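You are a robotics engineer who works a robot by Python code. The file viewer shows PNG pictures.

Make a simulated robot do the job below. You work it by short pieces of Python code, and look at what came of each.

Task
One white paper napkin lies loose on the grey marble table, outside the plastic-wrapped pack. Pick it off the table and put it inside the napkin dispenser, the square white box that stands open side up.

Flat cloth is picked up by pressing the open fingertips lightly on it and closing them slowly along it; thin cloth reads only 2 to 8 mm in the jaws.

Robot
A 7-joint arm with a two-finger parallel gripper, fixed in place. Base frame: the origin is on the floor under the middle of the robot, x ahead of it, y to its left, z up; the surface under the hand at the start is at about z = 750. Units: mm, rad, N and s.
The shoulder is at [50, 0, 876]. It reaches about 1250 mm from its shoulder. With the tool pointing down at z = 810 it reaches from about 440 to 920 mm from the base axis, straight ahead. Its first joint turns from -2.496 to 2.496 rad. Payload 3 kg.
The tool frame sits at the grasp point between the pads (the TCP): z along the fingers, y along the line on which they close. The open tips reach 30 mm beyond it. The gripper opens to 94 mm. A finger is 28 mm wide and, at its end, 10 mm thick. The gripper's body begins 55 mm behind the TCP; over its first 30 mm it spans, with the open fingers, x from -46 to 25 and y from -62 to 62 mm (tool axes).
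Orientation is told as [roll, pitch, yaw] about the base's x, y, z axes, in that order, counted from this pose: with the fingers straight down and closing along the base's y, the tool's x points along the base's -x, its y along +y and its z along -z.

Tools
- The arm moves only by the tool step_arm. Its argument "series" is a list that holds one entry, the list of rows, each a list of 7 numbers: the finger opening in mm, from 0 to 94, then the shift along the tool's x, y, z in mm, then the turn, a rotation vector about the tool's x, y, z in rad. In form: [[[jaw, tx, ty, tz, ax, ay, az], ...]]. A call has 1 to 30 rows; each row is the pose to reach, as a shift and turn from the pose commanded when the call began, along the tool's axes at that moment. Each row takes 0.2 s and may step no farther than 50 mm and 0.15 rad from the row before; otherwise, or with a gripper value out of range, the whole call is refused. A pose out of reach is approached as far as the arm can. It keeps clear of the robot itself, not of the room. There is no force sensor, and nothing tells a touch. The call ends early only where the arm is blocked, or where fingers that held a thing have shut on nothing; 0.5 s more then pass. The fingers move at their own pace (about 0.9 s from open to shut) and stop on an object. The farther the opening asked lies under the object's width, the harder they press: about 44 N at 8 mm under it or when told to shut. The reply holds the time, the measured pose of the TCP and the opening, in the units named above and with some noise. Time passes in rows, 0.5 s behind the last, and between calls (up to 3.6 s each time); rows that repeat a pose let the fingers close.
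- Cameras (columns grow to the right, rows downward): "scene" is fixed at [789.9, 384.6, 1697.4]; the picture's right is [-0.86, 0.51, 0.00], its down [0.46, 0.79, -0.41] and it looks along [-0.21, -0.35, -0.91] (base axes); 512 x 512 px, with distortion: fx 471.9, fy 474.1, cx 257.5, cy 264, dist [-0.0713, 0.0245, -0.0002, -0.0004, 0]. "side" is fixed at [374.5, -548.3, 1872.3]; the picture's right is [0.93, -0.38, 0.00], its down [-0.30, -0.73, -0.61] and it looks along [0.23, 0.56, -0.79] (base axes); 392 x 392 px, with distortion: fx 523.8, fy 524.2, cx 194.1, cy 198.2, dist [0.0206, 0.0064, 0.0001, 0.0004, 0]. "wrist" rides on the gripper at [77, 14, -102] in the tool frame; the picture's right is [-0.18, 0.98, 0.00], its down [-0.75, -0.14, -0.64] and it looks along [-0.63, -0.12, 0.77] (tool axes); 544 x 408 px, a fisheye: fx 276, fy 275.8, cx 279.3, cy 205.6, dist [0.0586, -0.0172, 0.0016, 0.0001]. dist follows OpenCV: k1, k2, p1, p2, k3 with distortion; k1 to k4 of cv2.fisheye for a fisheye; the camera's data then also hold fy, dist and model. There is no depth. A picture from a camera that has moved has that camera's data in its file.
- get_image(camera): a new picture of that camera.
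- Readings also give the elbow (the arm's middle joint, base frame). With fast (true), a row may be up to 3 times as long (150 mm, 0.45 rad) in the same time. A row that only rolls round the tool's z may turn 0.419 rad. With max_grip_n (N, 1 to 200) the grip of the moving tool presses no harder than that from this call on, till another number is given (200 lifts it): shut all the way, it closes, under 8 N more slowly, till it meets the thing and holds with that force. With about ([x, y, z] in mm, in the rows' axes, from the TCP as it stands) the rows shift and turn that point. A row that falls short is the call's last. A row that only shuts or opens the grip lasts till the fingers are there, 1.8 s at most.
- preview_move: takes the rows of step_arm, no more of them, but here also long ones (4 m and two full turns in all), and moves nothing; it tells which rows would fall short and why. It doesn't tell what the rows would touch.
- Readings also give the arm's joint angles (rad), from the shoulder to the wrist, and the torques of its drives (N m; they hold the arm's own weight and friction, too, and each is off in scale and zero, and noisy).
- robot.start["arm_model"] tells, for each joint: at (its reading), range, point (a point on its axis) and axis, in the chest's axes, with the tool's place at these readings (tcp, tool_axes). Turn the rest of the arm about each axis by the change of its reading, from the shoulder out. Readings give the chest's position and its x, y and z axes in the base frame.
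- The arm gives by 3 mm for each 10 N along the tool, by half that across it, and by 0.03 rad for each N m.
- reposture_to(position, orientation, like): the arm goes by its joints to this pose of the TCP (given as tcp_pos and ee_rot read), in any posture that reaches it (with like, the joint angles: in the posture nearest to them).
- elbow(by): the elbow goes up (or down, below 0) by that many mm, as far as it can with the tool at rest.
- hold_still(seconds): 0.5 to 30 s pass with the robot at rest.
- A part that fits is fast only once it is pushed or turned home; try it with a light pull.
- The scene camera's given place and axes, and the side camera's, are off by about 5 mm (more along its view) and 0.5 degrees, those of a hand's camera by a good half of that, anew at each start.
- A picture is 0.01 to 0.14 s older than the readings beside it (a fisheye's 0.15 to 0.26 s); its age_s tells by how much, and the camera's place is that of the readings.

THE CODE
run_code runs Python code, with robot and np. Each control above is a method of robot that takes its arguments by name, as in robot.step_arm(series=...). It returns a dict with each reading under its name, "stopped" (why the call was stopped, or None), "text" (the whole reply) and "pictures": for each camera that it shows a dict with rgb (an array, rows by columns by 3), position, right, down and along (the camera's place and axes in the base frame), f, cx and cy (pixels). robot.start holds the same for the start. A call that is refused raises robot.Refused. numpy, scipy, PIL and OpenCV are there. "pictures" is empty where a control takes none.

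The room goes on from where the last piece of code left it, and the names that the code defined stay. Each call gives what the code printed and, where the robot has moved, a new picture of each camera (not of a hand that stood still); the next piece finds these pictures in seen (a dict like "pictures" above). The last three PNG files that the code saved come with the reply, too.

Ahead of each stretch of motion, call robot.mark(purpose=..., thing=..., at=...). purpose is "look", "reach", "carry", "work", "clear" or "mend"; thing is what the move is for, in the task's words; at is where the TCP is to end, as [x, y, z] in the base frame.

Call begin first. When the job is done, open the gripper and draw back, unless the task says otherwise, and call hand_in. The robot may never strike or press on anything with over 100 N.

Request:
begin()

```text
The code runs in /workdir/runs/start0.
t: 0.0
tcp_pos: [644.5, 302.6, 1034.6]
ee_rot: [0.0, 0.0, -0.001]
width: 94.0
joint angles: [-0.452, 0.213, -0.014, 0.295, 0.024, 0.44, 0.464]
joint torques: [-0.96, -23.27, -0.32, -5.51, -0.22, -0.12, 0.08]
elbow: [425.3, 193.1, 1391.8]
chest position: [-0.2, 0.7, 962.8]
chest axes: [[1.0, -0.0002, -0.0001], [0.0002, 1.0, -0.0001], [0.0001, 0.0001, 1.0]]
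at 0 s; pictures: scene, wrist, side
```

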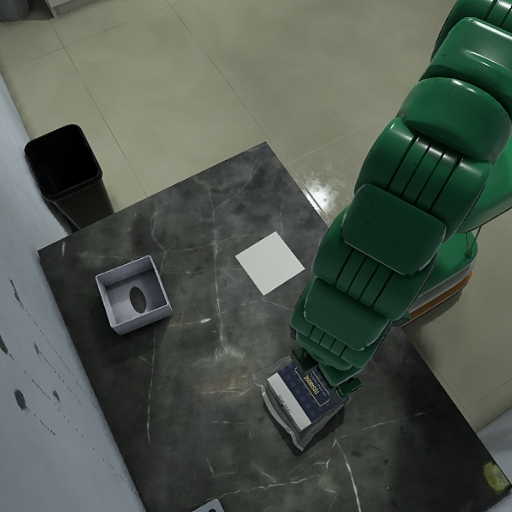

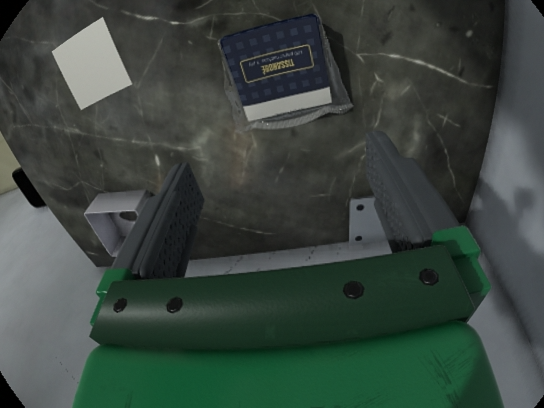

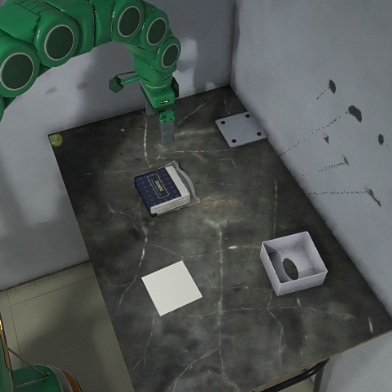

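```python
import cv2, numpy as np
from PIL import Image
S=robot.start
print(S.keys())
for k,p in S['pictures'].items():
    print(k,{a:(b if a!='rgb' else b.shape) for a,b in p.items()})
print(S['arm_model'])
def crop(p,box,sc,name):
    im=Image.fromarray(p['rgb']).crop(box); im=im.resize((im.width*sc,im.height*sc),Image.BICUBIC); im.save(name)
P=S['pictures']
crop(P['scene'],(80,210,320,350),5,'a.png')
crop(P['side'],(125,215,345,330),5,'b.png')
crop(P['wrist'],(0,0,272,280),4,'c.png')
```

```text
dict_keys(['stopped', 'text', 't', 'tcp_pos', 'ee_rot', 'width', 'joint angles', 'joint torques', 'elbow', 'chest position', 'chest axes', 'pictures', 'arm_model'])
scene {'position': array([ 789.9,  384.6, 1697.4]), 'right': array([-0.8629,  0.5054,  0.    ]), 'down': array([ 0.4617,  0.7883, -0.4067]), 'along': array([-0.2056, -0.351 , -0.9135]), 'f': 471.9, 'cx': 257.5, 'cy': 264.0, 'fy': 474.1, 'dist': array([-0.0713,  0.0245, -0.0002, -0.0004,  0.    ]), 'model': 'radial', 'age_s': 0.08, 'rgb': (512, 512, 3)}
wrist {'position': array([ 565.6,  315.8, 1134.6]), 'right': array([ 0.186 ,  0.9826, -0.0023]), 'down': array([ 0.7534, -0.1411,  0.6422]), 'along': array([ 0.6307, -0.1211, -0.7666]), 'f': 276.0, 'cx': 279.3, 'cy': 205.6, 'fy': 275.8, 'dist': array([ 0.0586, -0.0172,  0.0016,  0.0001]), 'model': 'fisheye', 'age_s': 0.194, 'rgb': (408, 544, 3)}
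side {'position': array([ 374.5, -548.3, 1872.3]), 'right': array([ 0.9257, -0.3783,  0.    ]), 'down': array([-0.3002, -0.7347, -0.6084]), 'along': array([ 0.2301,  0.5632, -0.7936]), 'f': 523.8, 'cx': 194.1, 'cy': 198.2, 'fy': 524.2, 'dist': array([0.0206, 0.0064, 0.0001, 0.0004, 0.    ]), 'model': 'radial', 'age_s': 0.099, 'rgb': (392, 392, 3)}
{'at': [-0.45239, 0.21276, -0.01484, 0.29548, 0.02461, 0.44052, 0.46408], 'range': [[-2.46091, 2.46091], [-0.41888, 0.64577], [-0.62832, 0.62832], [-0.29671, 0.64577], [-2.86234, 2.86234], [-0.68068, 0.68068], [-3.00197, 3.00197]], 'point': [[49.9, -0.1, -84.8], [95.8, 22.2, 154.7], [182.9, 65.9, 286.2], [425.1, 192.8, 431.7], [496.0, 228.3, 411.6], [643.5, 302.1, 268.4], [643.5, 302.1, 208.4]], 'axis': [[0.0001, 0.0001, -1.0], [-1.3112, 2.6983, 0.0001], [1.445, 0.7022, -1.1912], [-1.8111, 3.5652, -0.0952], [0.8667, 0.4337, -0.2466], [-1.3425, 2.6829, 0.0], [-0.0001, -0.0001, -1.0]], 'slides': [False, False, False, False, False, False, False], 'tcp': [643.5, 302.1, 73.4], 'tool_axes': [[-1.0, 0.0001, 0.0001], [0.0001, 1.0, -0.0001], [-0.0001, -0.0001, -1.0]]}
at 0 s; pictures: a.png, b.png, c.png
```

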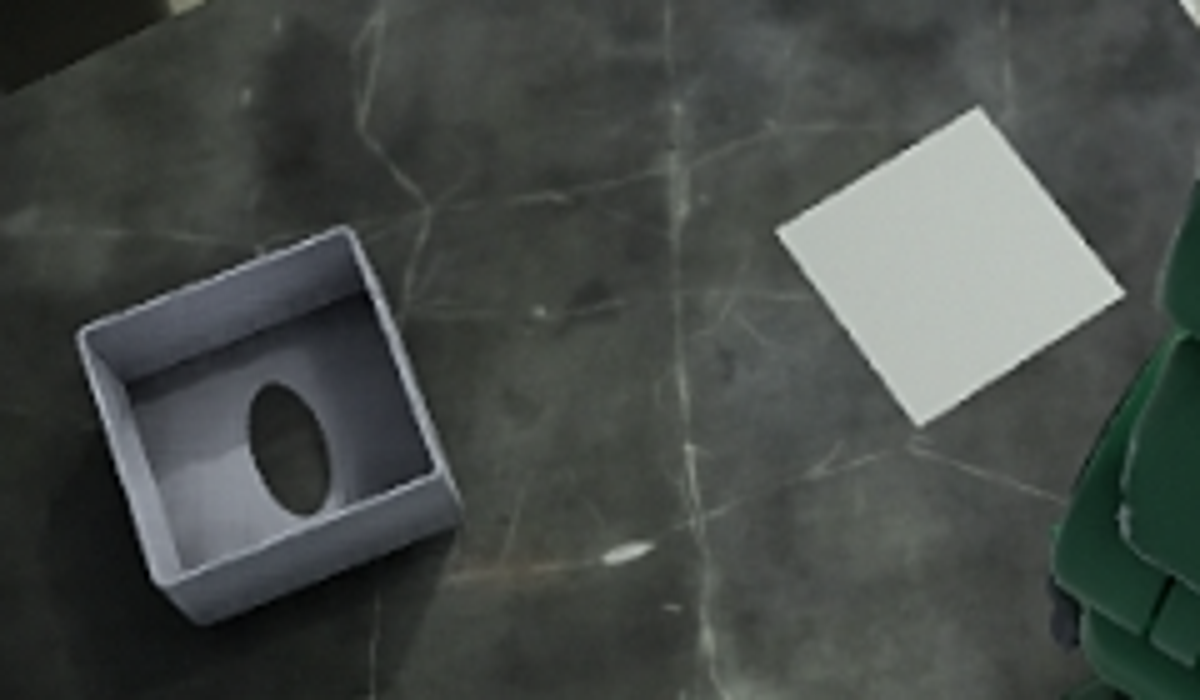

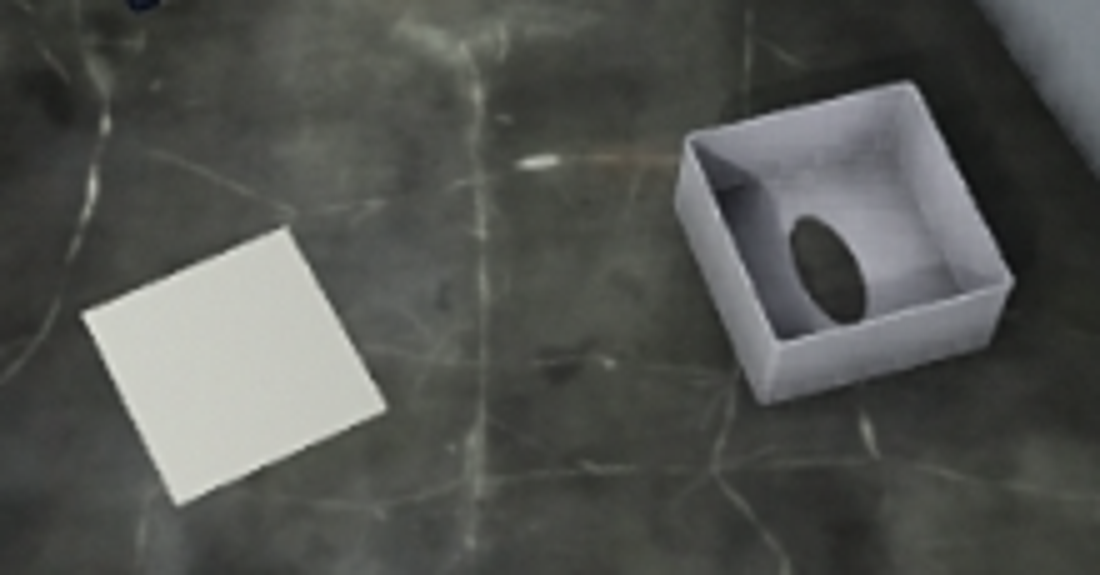

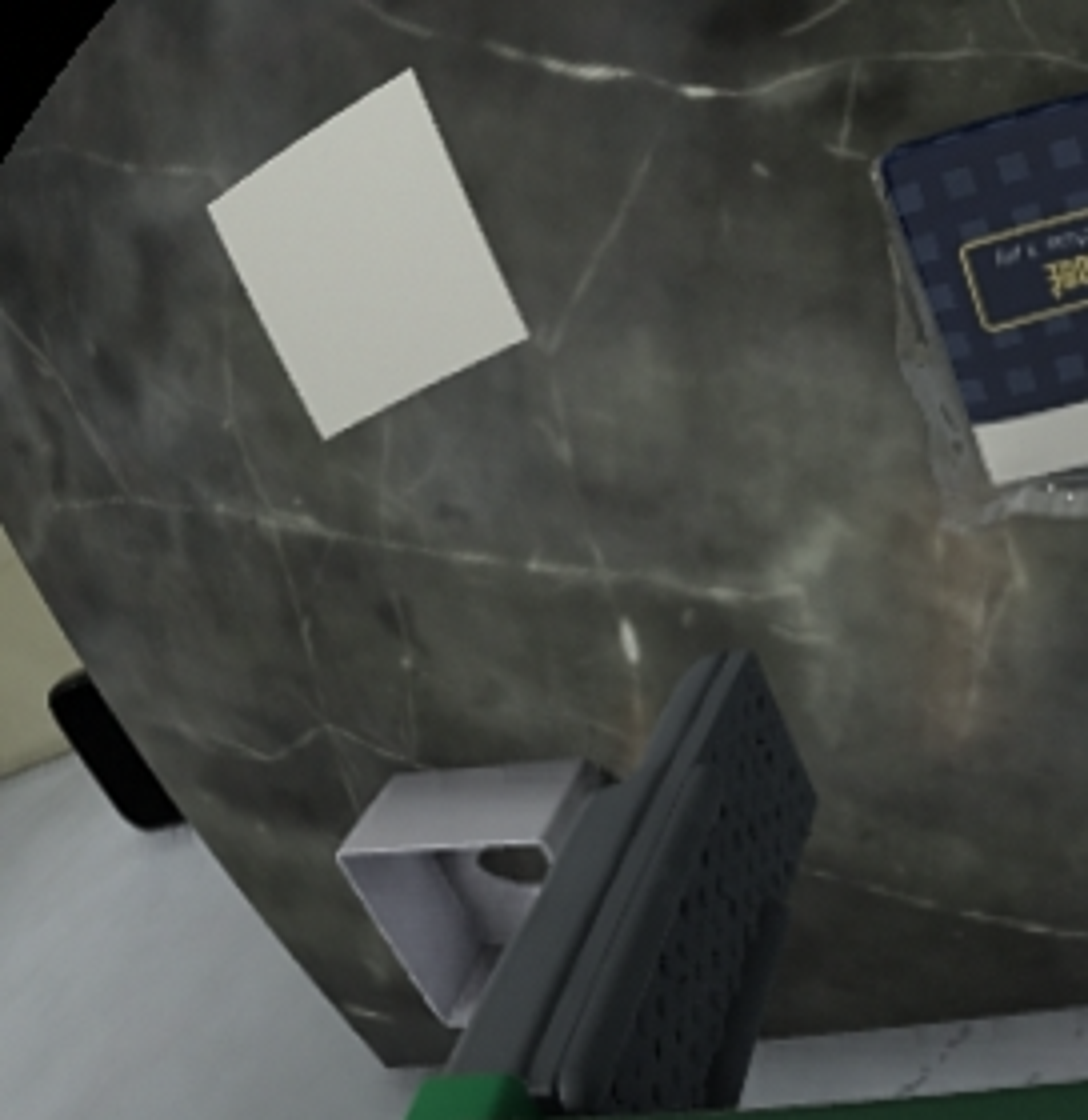

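```python
def K(p): return np.array([[p['f'],0,p['cx']],[0,p.get('fy',p['f']),p['cy']],[0,0,1.]])
def Rc(p): return np.stack([p['right'],p['down'],p['along']],1)
def ray(p,uv):
    a=np.array(uv,float).reshape(1,1,2)
    if p['model']=='fisheye': n=cv2.fisheye.undistortPoints(a,K(p),np.array(p['dist'],float))
    else: n=cv2.undistortPoints(a,K(p),np.array(p['dist'],float))
    d=Rc(p)@np.array([*n.ravel(),1.]); return np.array(p['position'],float),d/np.linalg.norm(d)
def onz(p,uv,z):
    o,d=ray(p,uv); return o+d*(z-o[2])/d[2]
def proj(p,X):
    c=(np.atleast_2d(X)-p['position'])@Rc(p)
    if p['model']=='fisheye': u,_=cv2.fisheye.projectPoints(c.reshape(-1,1,3),np.zeros(3),np.zeros(3),K(p),np.array(p['dist'],float))
    else: u,_=cv2.projectPoints(c.reshape(-1,1,3),np.zeros(3),np.zeros(3),K(p),np.array(p['dist'],float))
    return u.reshape(-1,2)
def tri(l):
    A=np.zeros((3,3));b=np.zeros(3);rs=[ray(p,uv) for p,uv in l]
    for o,d in rs:
        M=np.eye(3)-np.outer(d,d);A+=M;b+=M@o
    X=np.linalg.solve(A,b)
    return X,[round(float(np.linalg.norm(np.cross(X-o,d))),1) for o,d in rs]
sc=lambda u,v:(80+(u+.5)/5-.5,210+(v+.5)/5-.5)
sd=lambda u,v:(125+(u+.5)/5-.5,215+(v+.5)/5-.5)
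wr=lambda u,v:((u+.5)/4-.5,(v+.5)/4-.5)
np.set_printoptions(precision=1,suppress=True)
N=[(sc(979,104),sd(178,507),wr(206,206)),(sc(1127,294),sd(80,315),wr(412,66)),(sc(920,428),sd(286,225),wr(530,337)),(sc(775,232),sd(388,408),wr(324,441))]
for a,b,c in N:
    print(tri([(P['scene'],a),(P['side'],b),(P['wrist'],c)]),onz(P['scene'],a,750),onz(P['side'],b,750),onz(P['wrist'],c,750))
print('box rim')
B=[(sc(347,228),sd(778,345),wr(338,855)),(sc(442,470),sd(688,135),wr(545,843)),(sc(163,586),sd(912,80),None),(sc(78,334),sd(1014,281),wr(450,1026))]
for a,b,c in B:
    print(tri([(P['scene'],a),(P['side'],b)]+([(P['wrist'],c)] if c else [])),tri([(P['scene'],a),(P['side'],b)]))
print('box base',onz(P['scene'],sc(461,524),750),onz(P['scene'],sc(200,627),750),onz(P['side'],sd(763,405),750),onz(P['side'],sd(988,345),750))
print(tri([(P['scene'],sc(627,552)),(P['side'],sd(538,162)),(P['wrist'],wr(628,640))]))
print(tri([(P['scene'],sc(540,312)),(P['side'],sd(608,364)),(P['wrist'],wr(406,661))]))
```

```text
(array([501.7, -35.5, 746.9]), [4.6, 2.9, 6.4]) [499.6 -30.6 750. ] [498.6 -38.2 750. ] [507.8 -36.  750. ]
(array([492.9,  77.3, 743.9]), [4.0, 3.5, 6.7]) [492.2  82.2 750. ] [488.7  73.4 750. ] [499.9  78.  750. ]
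(array([604.4,  86. , 747.2]), [4.0, 4.6, 7.5]) [602.1  89.8 750. ] [599.3  82.5 750. ] [611.3  85.  750. ]
(array([612.5, -25.9, 748.7]), [4.0, 4.9, 7.3]) [610.7 -21.7 750. ] [607.4 -28.6 750. ] [619.3 -28.6 750. ]
box rim
(array([776.7, -90.5, 809.2]), [2.6, 5.6, 7.0]) (array([774.4, -91.3, 802.8]), [0.7, 0.7])
(array([789.5,  26.3, 810.1]), [2.6, 5.7, 7.3]) (array([786.9,  25.4, 803.9]), [0.3, 0.3])
(array([903.6,  12.9, 803.2]), [0.6, 0.6]) (array([903.6,  12.9, 803.2]), [0.6, 0.6])
(array([ 893.1, -101.9,  810.6]), [2.1, 6.2, 7.6]) (array([ 891.2, -103.5,  803.9]), [0.9, 0.9])
box base [790.7  29.2 750. ] [904.6  14.5 750. ] [772. -94. 750.] [ 886.5 -106.4  750. ]
(array([736.7,  72.3, 749. ]), [2.7, 6.2, 7.2])
(array([719.5, -43.6, 749. ]), [3.2, 5.7, 7.3])
at 0 s; pictures: none, as the robot has not moved
```

```python
from scipy.spatial.transform import Rotation as Rot
R0=np.diag([-1.,1,-1])
def Rof(rpy): return Rot.from_euler('xyz',rpy).as_matrix()@R0
cmd={'p':np.array([644.2,302.4,1035.0]),'R':Rof([0,0,0]),'w':94.}
def row(p,R,w): return [float(w),*map(float,cmd['R'].T@(np.array(p)-cmd['p'])),*map(float,Rot.from_matrix(cmd['R'].T@R).as_rotvec())]
def line(p,rpy,w,n):
    R=Rof(rpy);rv=Rot.from_matrix(cmd['R'].T@R).as_rotvec();out=[]
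    for i in range(1,n+1):
        s=.5-.5*np.cos(np.pi*i/n)
        out.append((cmd['p']+s*(np.array(p)-cmd['p']),cmd['R']@Rot.from_rotvec(s*rv).as_matrix(),cmd['w']+s*(w-cmd['w'])))
    return out
log=[]
def go(poses,**kw):
    r=robot.step_arm(series=[[row(*q) for q in poses]],**kw)
    cmd['p'],cmd['R'],cmd['w']=np.array(poses[-1][0],float),poses[-1][1],poses[-1][2]
    log.append(r);print('cmd',cmd['p'],cmd['w']);print(r['text']);return r
ps=line([552,25,825],[0,0,0.082],76,13)
print(robot.preview_move(series=[[row(*q) for q in ps]+[row([552,25,775],Rof([0,0,.082]),76),row([552,25,900],Rof([0,0,.082]),0),row([840,-39,900],Rof([0,0,-.105]),0),row([840,-39,785],Rof([0,0,-.105]),0)]])['text'])
robot.mark(purpose='reach',thing='white paper napkin',at=[552,25,778])
r=go(ps)
```

```text
every row is in reach
cmd [552.  25. 825.] 76.0
t: 3.0
tcp_pos: [550.9, 25.5, 825.0]
ee_rot: [0.005, 0.002, 0.083]
width: 77.0
joint angles: [-0.073, 0.187, 0.059, 0.529, -0.218, 0.157, 0.12]
joint torques: [-1.39, -19.4, -1.08, -2.63, -0.11, -0.28, 0.06]
elbow: [451.1, 2.4, 1312.7]
joints allow a turn about the tool's z of: [3.665, -3.665]
chest position: [-0.2, 0.6, 962.8]
chest axes: [[1.0, -0.0002, -0.0001], [0.0002, 1.0, 0.0], [0.0001, 0.0, 1.0]]
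at 3 s; pictures: scene, wrist, side
```

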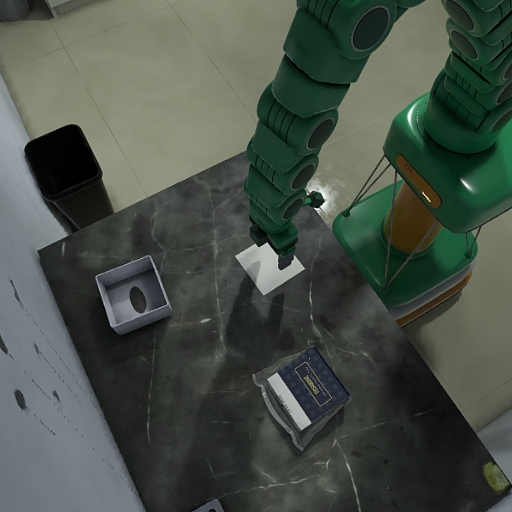

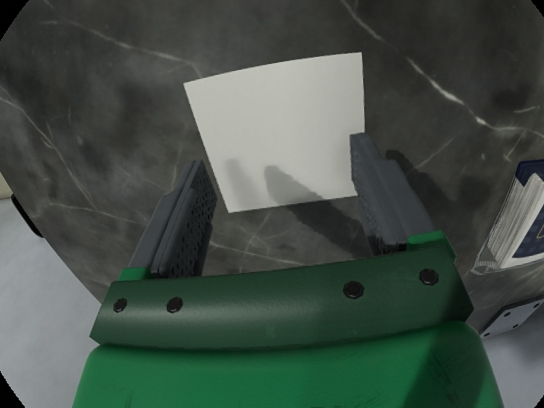

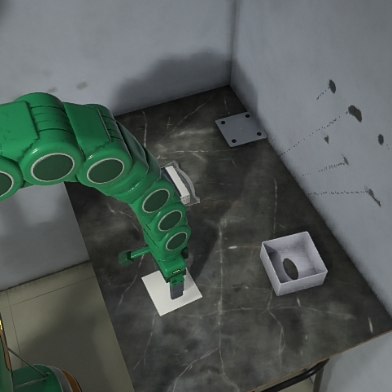

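```python
W1=seen['wrist'];P1=dict(seen)
print({a:b for a,b in W1.items() if a!='rgb'})
crop(W1,(150,30,420,240),4,'a.png')
for uv,n in zip([(183.3,83),(361.5,52),None,(228.5,212.5)],N):
    if uv: print(onz(W1,uv,750),tri([(W1,uv),(P['wrist'],n[2])]),tri([(W1,uv),(P['wrist'],n[2]),(P['scene'],n[0]),(P['side'],n[1])]))
def overlay(p,pts,box,s,name):
    im=np.array(Image.fromarray(p['rgb']).crop(box).resize(((box[2]-box[0])*s,(box[3]-box[1])*s),Image.BICUBIC))
    for u,v in proj(p,np.array(pts)):
        cv2.circle(im,(int(round((u-box[0]+.5)*s-.5)),int(round((v-box[1]+.5)*s-.5))),3,(255,0,0),-1)
    Image.fromarray(im).save(name)
def tips(r):
    R=Rof(r['ee_rot']);t=np.array(r['tcp_pos']);w=r['width']/2
    return [t+R@np.array([x,s*y,30]) for x in(-14,14) for s in(-1,1) for y in (w,w+10)]
overlay(W1,tips(r),(150,30,420,240),4,'a.png')
overlay(seen['side'],tips(r),(130,245,220,325),10,'b.png')
overlay(seen['scene'],tips(r),(225,210,315,300),10,'c.png')
```

```text
{'position': array([472.6,  31.4, 926.9]), 'right': array([0.1, 1. , 0. ]), 'down': array([ 0.8, -0.1,  0.6]), 'along': array([ 0.6, -0.1, -0.8]), 'f': 276.0, 'cx': 279.3, 'cy': 205.6, 'fy': 275.8, 'dist': array([ 0.1, -0. ,  0. ,  0. ]), 'model': 'fisheye', 'age_s': 0.193}
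[509.2 -34.7 750. ] (array([508.4, -33.4, 753. ]), [0.2, 0.2]) (array([503.8, -34.8, 749.1]), [5.5, 4.3, 5.8, 5.6])
[501.4  80.  750. ] (array([500.7,  79.4, 752.5]), [0.3, 0.3]) (array([495.5,  78.6, 747.6]), [6.5, 4.5, 4.9, 7.2])
[622.2 -27.3 750. ] (array([619. , -25.9, 753.5]), [0.3, 0.3]) (array([613.6, -25.1, 752.8]), [4.8, 5.2, 5.0, 7.6])
at 3 s; pictures: a.png, b.png, c.png
```

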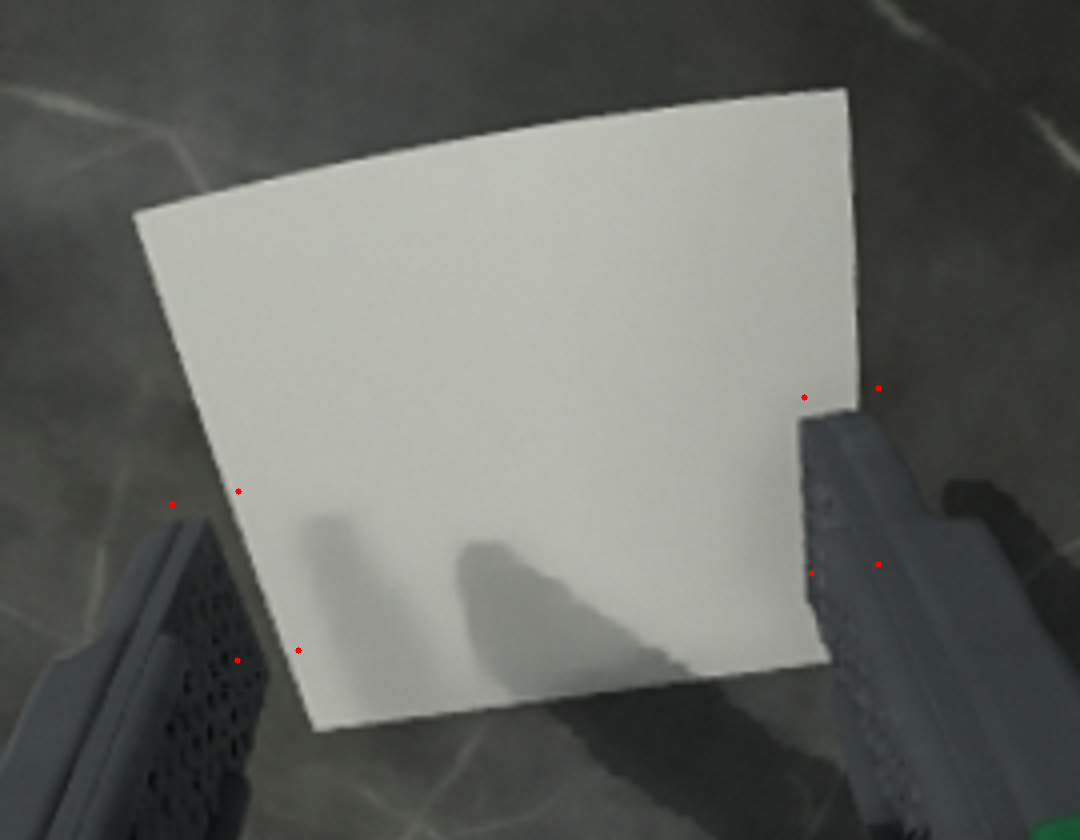

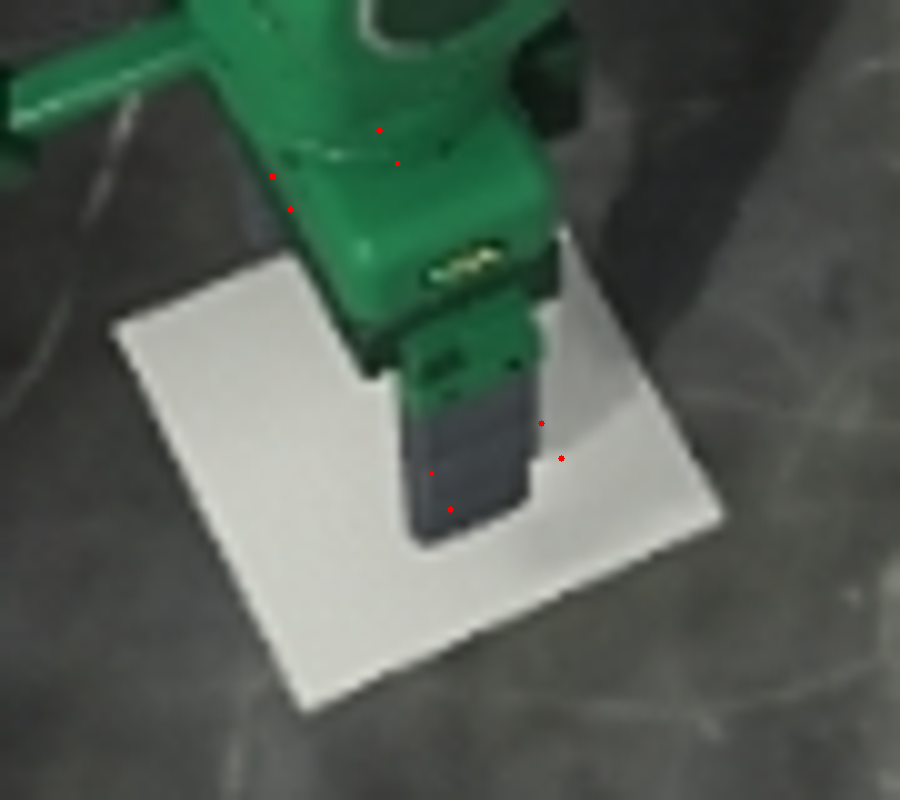

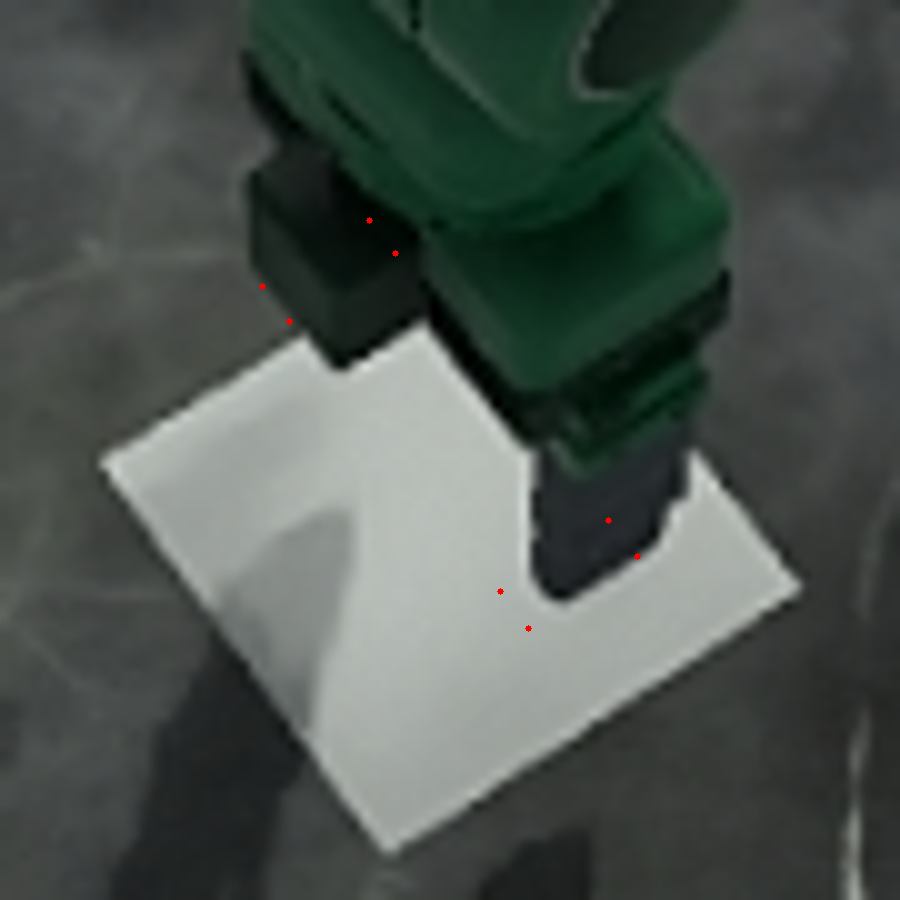

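```python
from scipy.optimize import least_squares
np.set_printoptions(precision=3,suppress=True)
r1=log[0]
def adj(p,d,Rt=np.eye(3)):
    q=dict(p);Rr=Rot.from_rotvec(Rt@d[3:]).as_matrix()
    q['position']=p['position']+Rt@d[:3]
    for k in('right','down','along'):q[k]=Rr@p[k]
    return q
z4=lambda u,v:(150+(u+.5)/4-.5,30+(v+.5)/4-.5)
Rt0=Rof(S['ee_rot']);Rt1=Rof(r1['ee_rot']);t1=np.array(r1['tcp_pos'])
obs=[]
w1c=[z4(132,213),z4(847,88),None,z4(314,733)]
for i,n in enumerate(N):
    obs+=[(0,i,n[0]),(1,i,n[1]),(2,i,n[2])]+([(3,i,w1c[i])] if w1c[i] else [])
for i,n in enumerate([(sc(627,552),sd(538,162),wr(628,640)),(sc(540,312),sd(608,364),wr(406,661))]+B):
    obs+=[(k,4+i,n[k]) for k in range(3) if n[k]]
def unpack(x):
    cams=[adj(P['scene'],x[:6]),adj(P['side'],x[6:12]),adj(adj(P['wrist'],x[12:18],Rt0),x[18:24]),adj(W1,x[12:18],Rt1)]
    pts=np.c_[x[26:].reshape(-1,2),[x[24]]*6+[x[25]]*4];return cams,pts
def res(x):
    cams,pts=unpack(x);o=[]
    for c,i,uv in obs:o+=list((proj(cams[c],pts[i])[0]-uv)/.4)
    T=lambda a,b:t1+Rt1@np.array([a,b,30])
    o+=list((proj(cams[3],[T(13,38.5),T(13,-38.5),T(-13,38.5),T(-13,-38.5)]).mean(0)-np.mean([z4(798,418),z4(208,517),z4(808,598),z4(271,675)],0))/1.)
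    o+=list((proj(cams[1],T(0,-46.5))[0]-(130+47.6-.5,245+53-.5))/.7)
    o+=list((proj(cams[0],T(0,46.5))[0]-(225+61-.5,210+57.7-.5))/.7)
    o+=list(x[:24]/np.array(([4]*3+[.007]*3)*2+[2.2]*3+[.004]*3+[.5]*3+[.002]*3))
    return np.array(o)
x0=np.r_[np.zeros(24),750,806,np.array([onz(P['scene'],[uv for c,j,uv in obs if c==0 and j==i][0],750 if i<6 else 806)[:2] for i in range(10)]).ravel()]
so=least_squares(res,x0,x_scale='jac');X=so.x;cams,pts=unpack(X)
print(so.cost,X[:24].reshape(4,6));print(pts);print(pts[:4].mean(0),pts[6:].mean(0),np.sqrt(np.diag(np.linalg.inv(so.jac.T@so.jac)))[24:])
for q in(pts[:4],pts[6:]):
    e=np.roll(q,-1,0)-q;print(np.linalg.norm(e,axis=1),np.degrees(np.arctan2(e[:,1],e[:,0])))
```

```text
14.549842488505098 [[ 2.871  1.293  0.491 -0.002 -0.002  0.004]
 [ 1.849  1.781  2.242  0.004 -0.004 -0.004]
 [ 1.386  2.708  2.115  0.     0.002 -0.002]
 [-0.024 -0.243  0.105 -0.001 -0.    -0.001]]
[[ 506.44   -31.087  751.987]
 [ 498.442   81.388  751.987]
 [ 608.764   89.186  751.987]
 [ 616.953  -23.31   751.987]
 [ 740.856   74.817  751.987]
 [ 723.7    -40.718  751.987]
 [ 781.148  -87.98   811.352]
 [ 794.048   28.586  811.352]
 [ 909.803   15.737  811.352]
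 [ 898.16  -100.051  811.352]]
[557.65   29.044 751.987] [845.79  -35.927 811.352] [1.34  1.561 0.795 0.634 0.802 0.632 0.924 0.771 0.91  0.642 1.052 0.952
 1.041 1.014 1.127 1.176 1.106 1.073 1.401 1.432 1.338 1.442]
[112.759 110.597 112.794 110.786] [  94.067    4.043  -85.837 -175.975]
[117.278 116.465 116.371 117.634] [ 83.685  -6.334 -95.742 174.11 ]
at 3 s; pictures: none, as the robot has not moved
```

```python
robot.mark(purpose='reach',thing='white paper napkin',at=[558,29,779.5])
Rg=Rof([0,0,.071])
ps=[(np.array(p,float),Rof([0,0,y]),76) for p,y in [([553.5,26,820],.079),([556,27.5,809],.075),([557.6,28.5,797],.072),([558,28.8,788],.071),([558,28.8,783],.071),([558,28.8,780.7],.071),([558,28.8,779.5],.071)]]
r=go(ps)
crop(seen['wrist'],(130,50,420,260),4,'a.png')
```

```text
cmd [558.   28.8 779.5] 76
t: 4.9
tcp_pos: [557.0, 28.3, 780.4]
ee_rot: [0.0, 0.002, 0.076]
width: 74.1
joint angles: [-0.077, 0.22, 0.049, 0.527, -0.206, 0.126, 0.136]
joint torques: [-0.97, -10.0, -0.61, 2.26, -0.25, -0.62, 0.02]
elbow: [473.1, 8.8, 1276.6]
joints allow a turn about the tool's z of: [3.84, -3.665]
chest position: [-0.3, 0.6, 962.8]
chest axes: [[1.0, -0.0002, 0.0], [0.0002, 1.0, 0.0], [0.0, 0.0, 1.0]]
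at 5 s; pictures: scene, wrist, side, a.png
```

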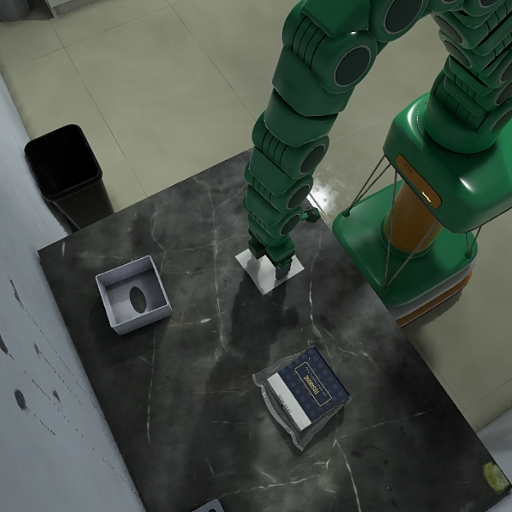

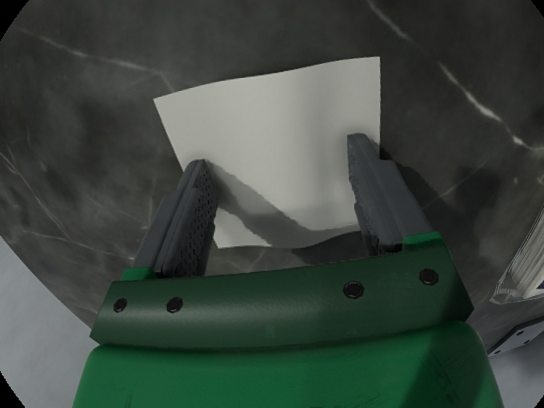

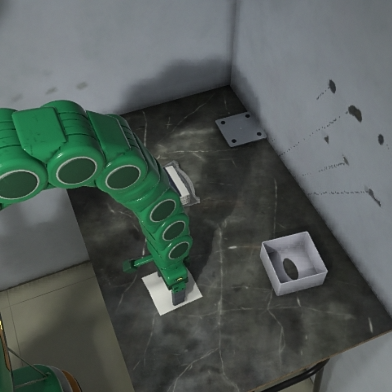

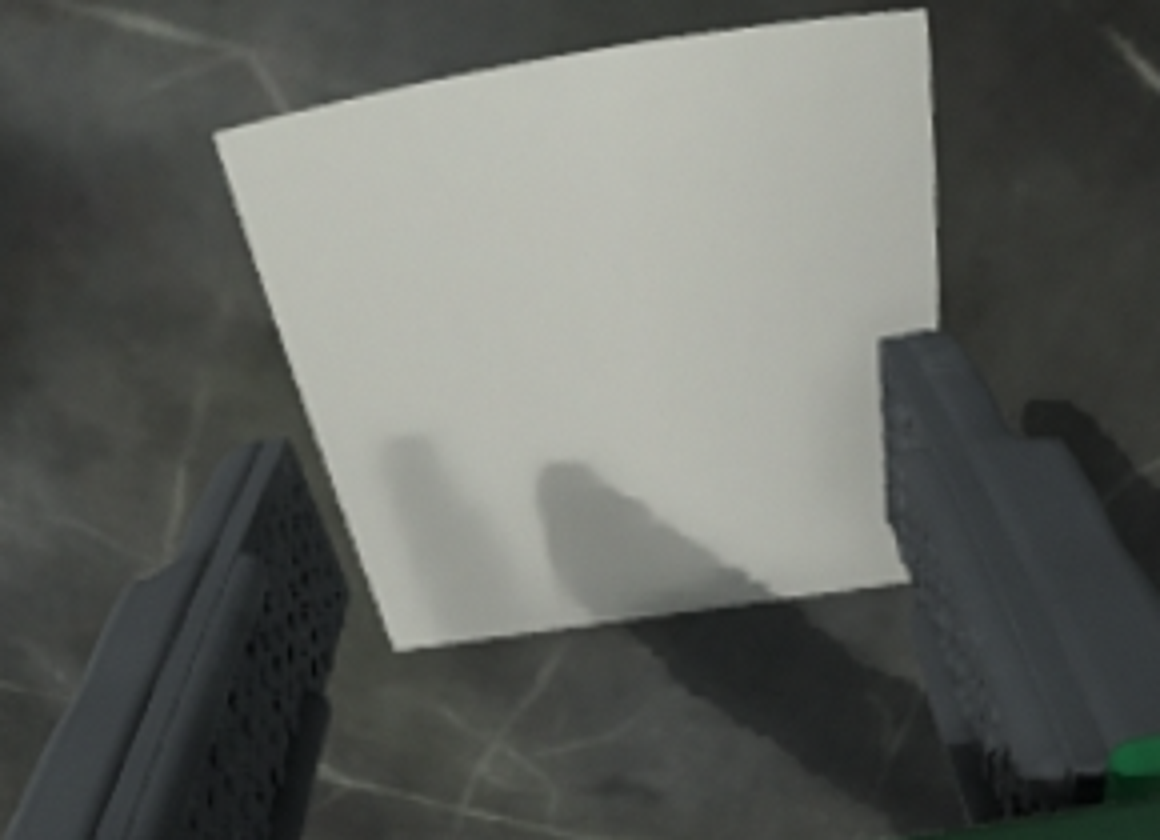

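```python
robot.mark(purpose='reach',thing='white paper napkin',at=[558,29,780])
pg=np.array([558,28.8,779.8])
r=go([(pg,Rg,w) for w in np.linspace(70,0,13)])
W=robot.get_image(camera='wrist')['pictures']['wrist']
crop(W,(130,40,420,270),4,'a.png')
```

```text
cmd [558.   28.8 779.8] 0.0
t: 14.9
tcp_pos: [557.0, 27.9, 780.4]
ee_rot: [-0.001, -0.004, 0.071]
width: 6.3
joint angles: [-0.075, 0.218, 0.047, 0.529, -0.204, 0.124, 0.138]
joint torques: [-0.61, -10.98, -0.71, 1.87, -0.37, -0.23, -0.05]
elbow: [473.1, 8.8, 1276.6]
joints allow a turn about the tool's z of: [3.84, -3.665]
chest position: [-0.3, 0.6, 962.8]
chest axes: [[1.0, -0.0002, 0.0], [0.0002, 1.0, 0.0], [0.0, 0.0, 1.0]]
at 15 s; pictures: scene, wrist, side, a.png
```

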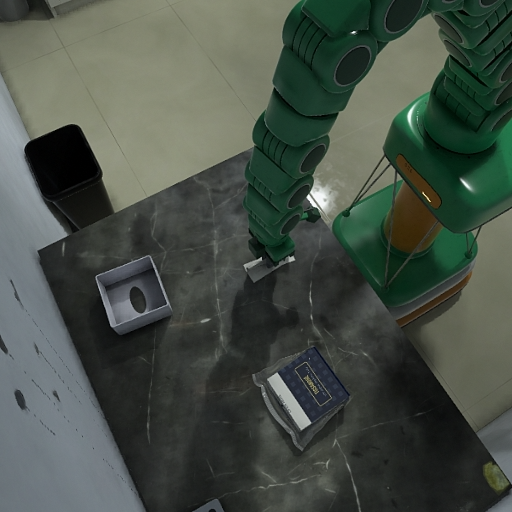

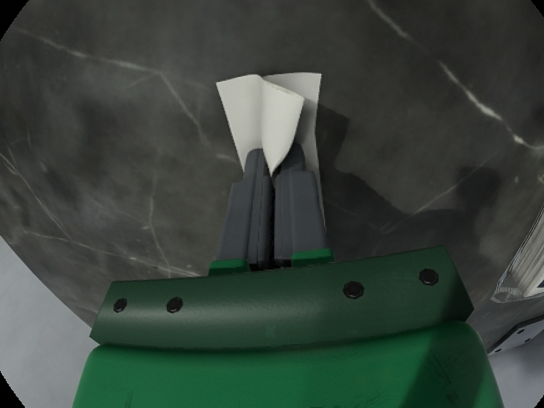

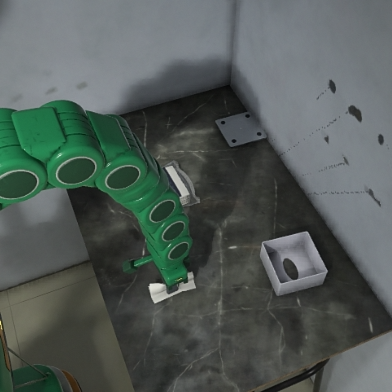

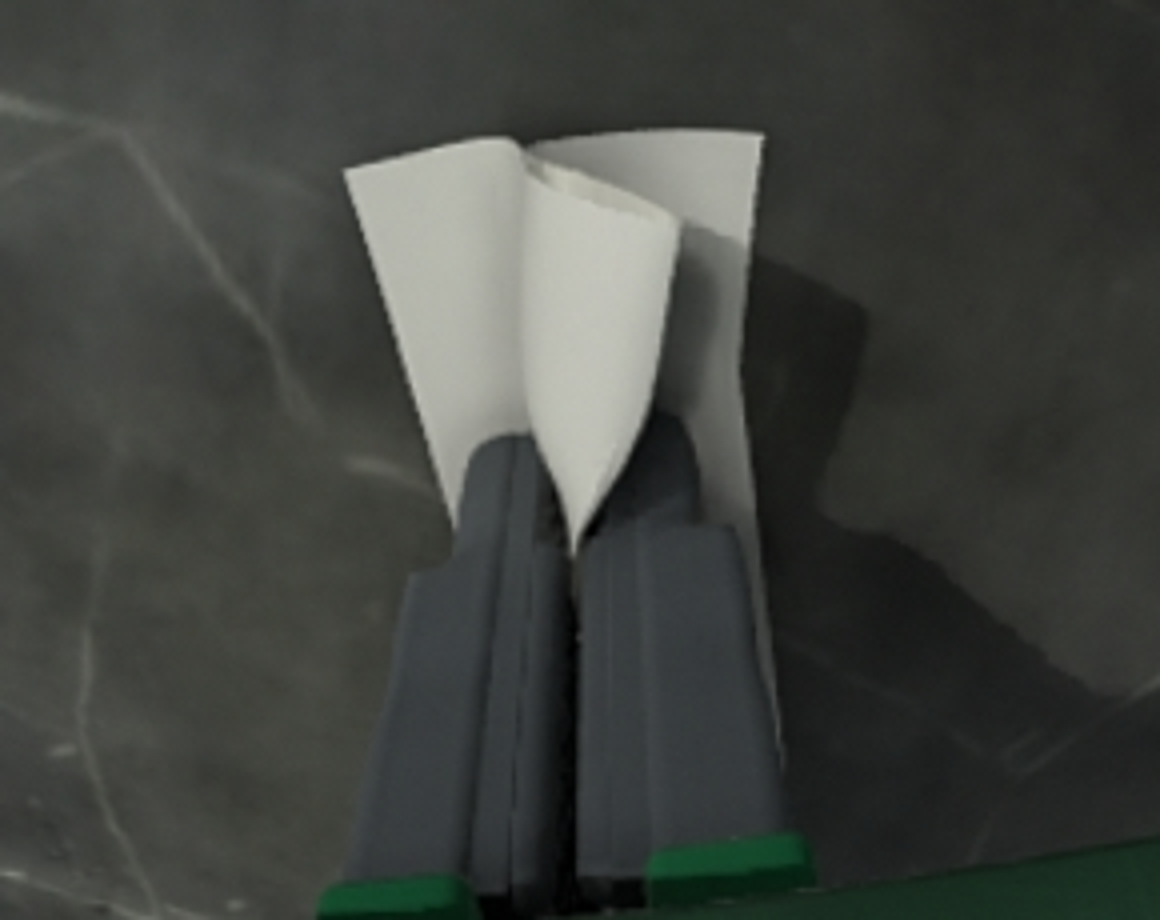

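```python
def bez(ctrl,rpy,w,n):
    R=Rof(rpy);rv=Rot.from_matrix(cmd['R'].T@R).as_rotvec();out=[]
    C=np.array([cmd['p']]+ctrl,float)
    def ev(t):
        c=C.copy()
        while len(c)>1:c=c[:-1]*(1-t)+c[1:]*t
        return c[0]
    ts=np.linspace(0,1,300);Q=np.array([ev(t) for t in ts]);L=np.r_[0,np.cumsum(np.linalg.norm(np.diff(Q,axis=0),axis=1))];L/=L[-1]
    for i in range(1,n+1):
        s=.5-.5*np.cos(np.pi*i/n)
        out.append((ev(np.interp(s,L,ts)),cmd['R']@Rot.from_rotvec(s*rv).as_matrix(),cmd['w']+s*(w-cmd['w'])))
    return out
robot.mark(purpose='carry',thing='white paper napkin',at=[846,-36,790])
r=go(bez([[558,28.8,850],[615,16,872]],[0,0,.071],0,7))
Q={c:robot.get_image(camera=c)['pictures'][c] for c in('wrist','side','scene')}
crop(Q['wrist'],(130,40,420,270),4,'a.png')
crop(Q['side'],(140,220,340,320),6,'b.png')
crop(Q['scene'],(80,220,300,350),5,'c.png')
```

```text
cmd [615.  16. 872.] 0.0
t: 17.3
tcp_pos: [614.9, 16.8, 870.2]
ee_rot: [-0.001, -0.002, 0.071]
width: 6.3
joint angles: [-0.086, 0.195, 0.084, 0.463, -0.215, 0.236, 0.084]
joint torques: [-1.4, -20.56, -1.44, -4.48, -0.14, -0.15, 0.13]
elbow: [462.1, -9.8, 1332.8]
joints allow a turn about the tool's z of: [3.491, -3.491]
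chest position: [-0.2, 0.6, 962.8]
chest axes: [[1.0, -0.0002, -0.0001], [0.0002, 1.0, 0.0], [0.0001, 0.0, 1.0]]
at 18 s; pictures: scene, wrist, side, a.png, b.png, c.png
```

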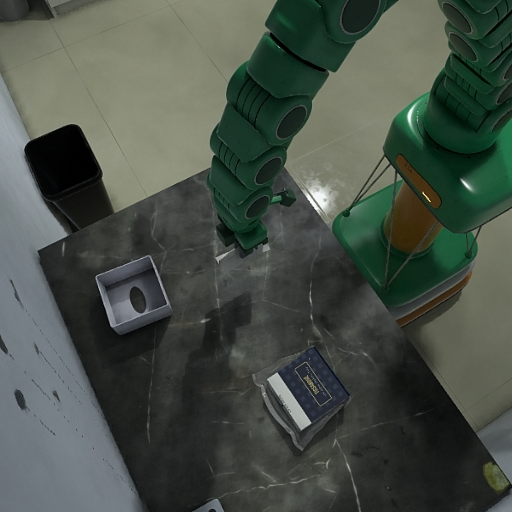

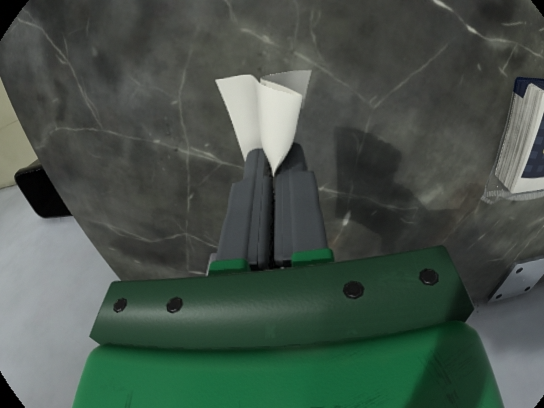

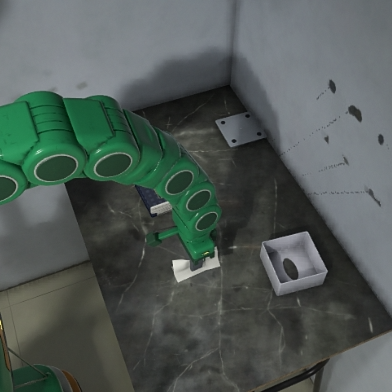

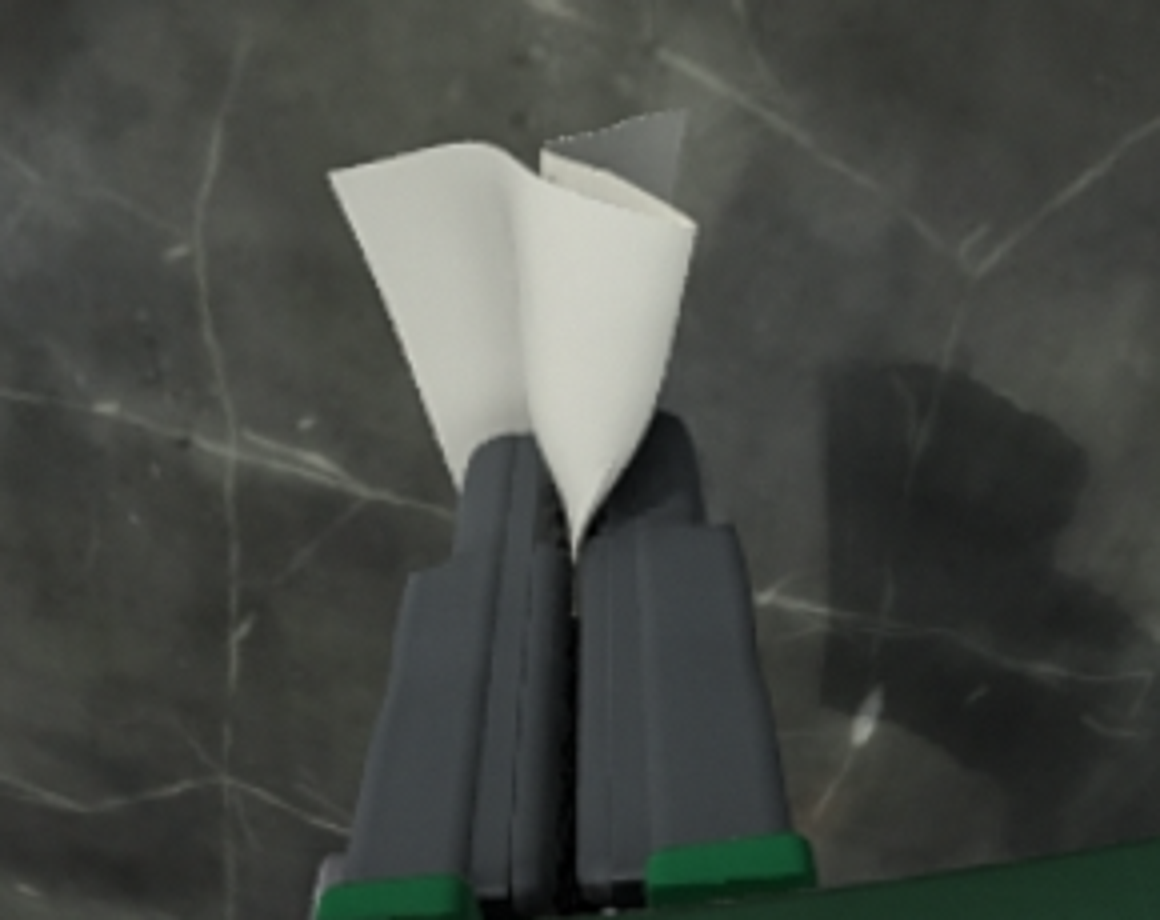

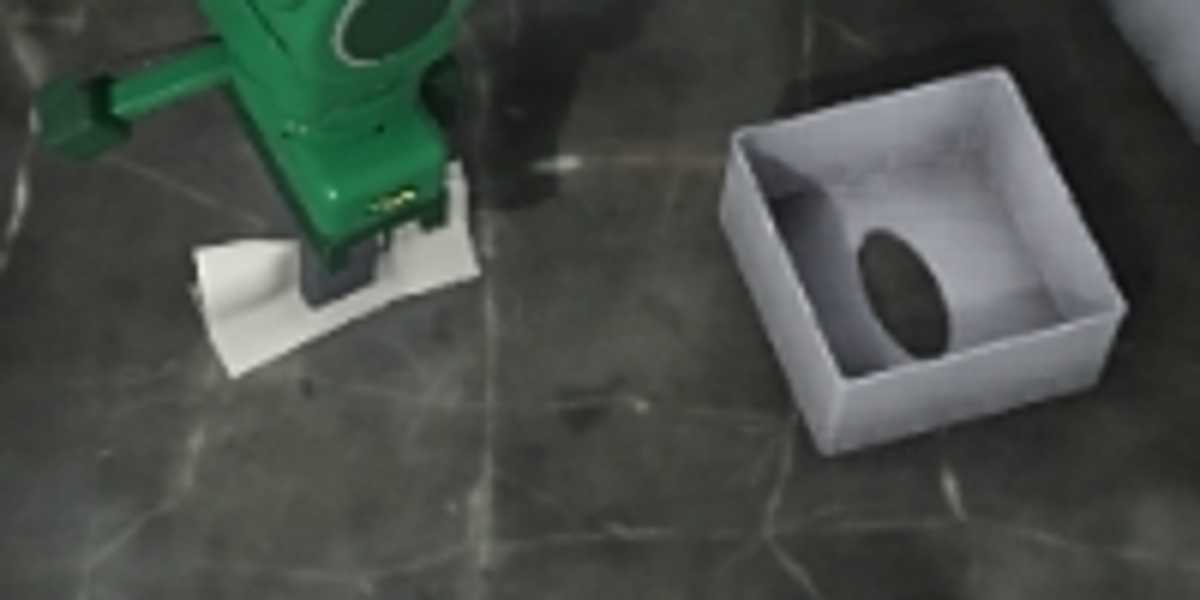

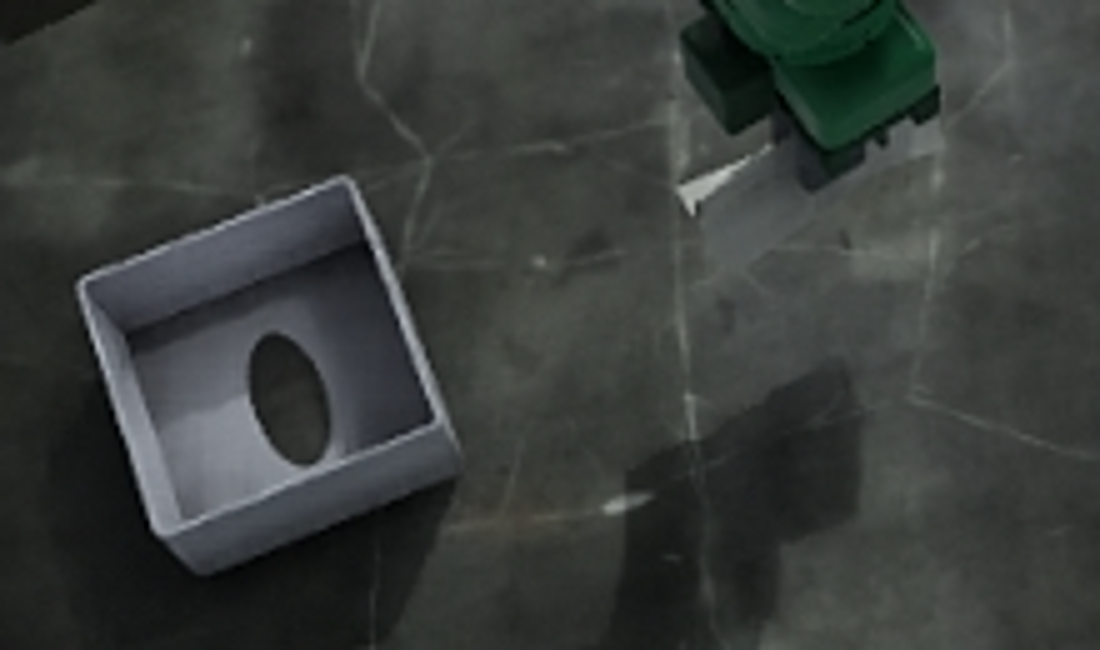

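```python
r3=log[-1];Rt=Rof(r3['ee_rot']);t3=np.array(r3['tcp_pos'])
cs,cd,cw=adj(Q['scene'],X[:6]),adj(Q['side'],X[6:12]),adj(Q['wrist'],X[12:18],Rt)
Z=lambda x0,y0,s:(lambda u,v:(x0+(u+.5)/s-.5,y0+(v+.5)/s-.5))
a,b,c=Z(130,40,4),Z(140,220,6),Z(80,220,5)
for nm,l in [('near -y',[(cw,a(328,174)),(cd,b(233,379))]),('near ridge',[(cw,a(696,226)),(cd,b(194,249))]),('near +y',[(cw,a(688,107)),(cs,c(945,148))]),('far -y',[(cd,b(481,273)),(cs,c(675,189))])]:
    p,e=tri(l);print(nm,Rt.T@(p-t3),e)
def bright(p,box,s,name,g=.6):
    im=(255*(p['rgb']/255.)**g).astype(np.uint8);Image.fromarray(im).crop(box).resize(((box[2]-box[0])*s,(box[3]-box[1])*s),Image.BICUBIC).save(name)
bright(Q['scene'],(200,225,285,290),12,'a.png')
overlay(cs,pts[6:],(88,248,180,340),11,'b.png')
overlay(cd,pts[6:],(252,222,336,302),12,'c.png')
```

```text
near -y [ 52.688 -22.273  36.656] [0.9, 0.9]
near ridge [46.908 20.19   9.067] [2.2, 2.2]
near +y [49.803 21.709 37.94 ] [1.5, 1.5]
far -y [-51.262 -24.418  36.058] [1.1, 1.1]
at 18 s; pictures: a.png, b.png, c.png
```

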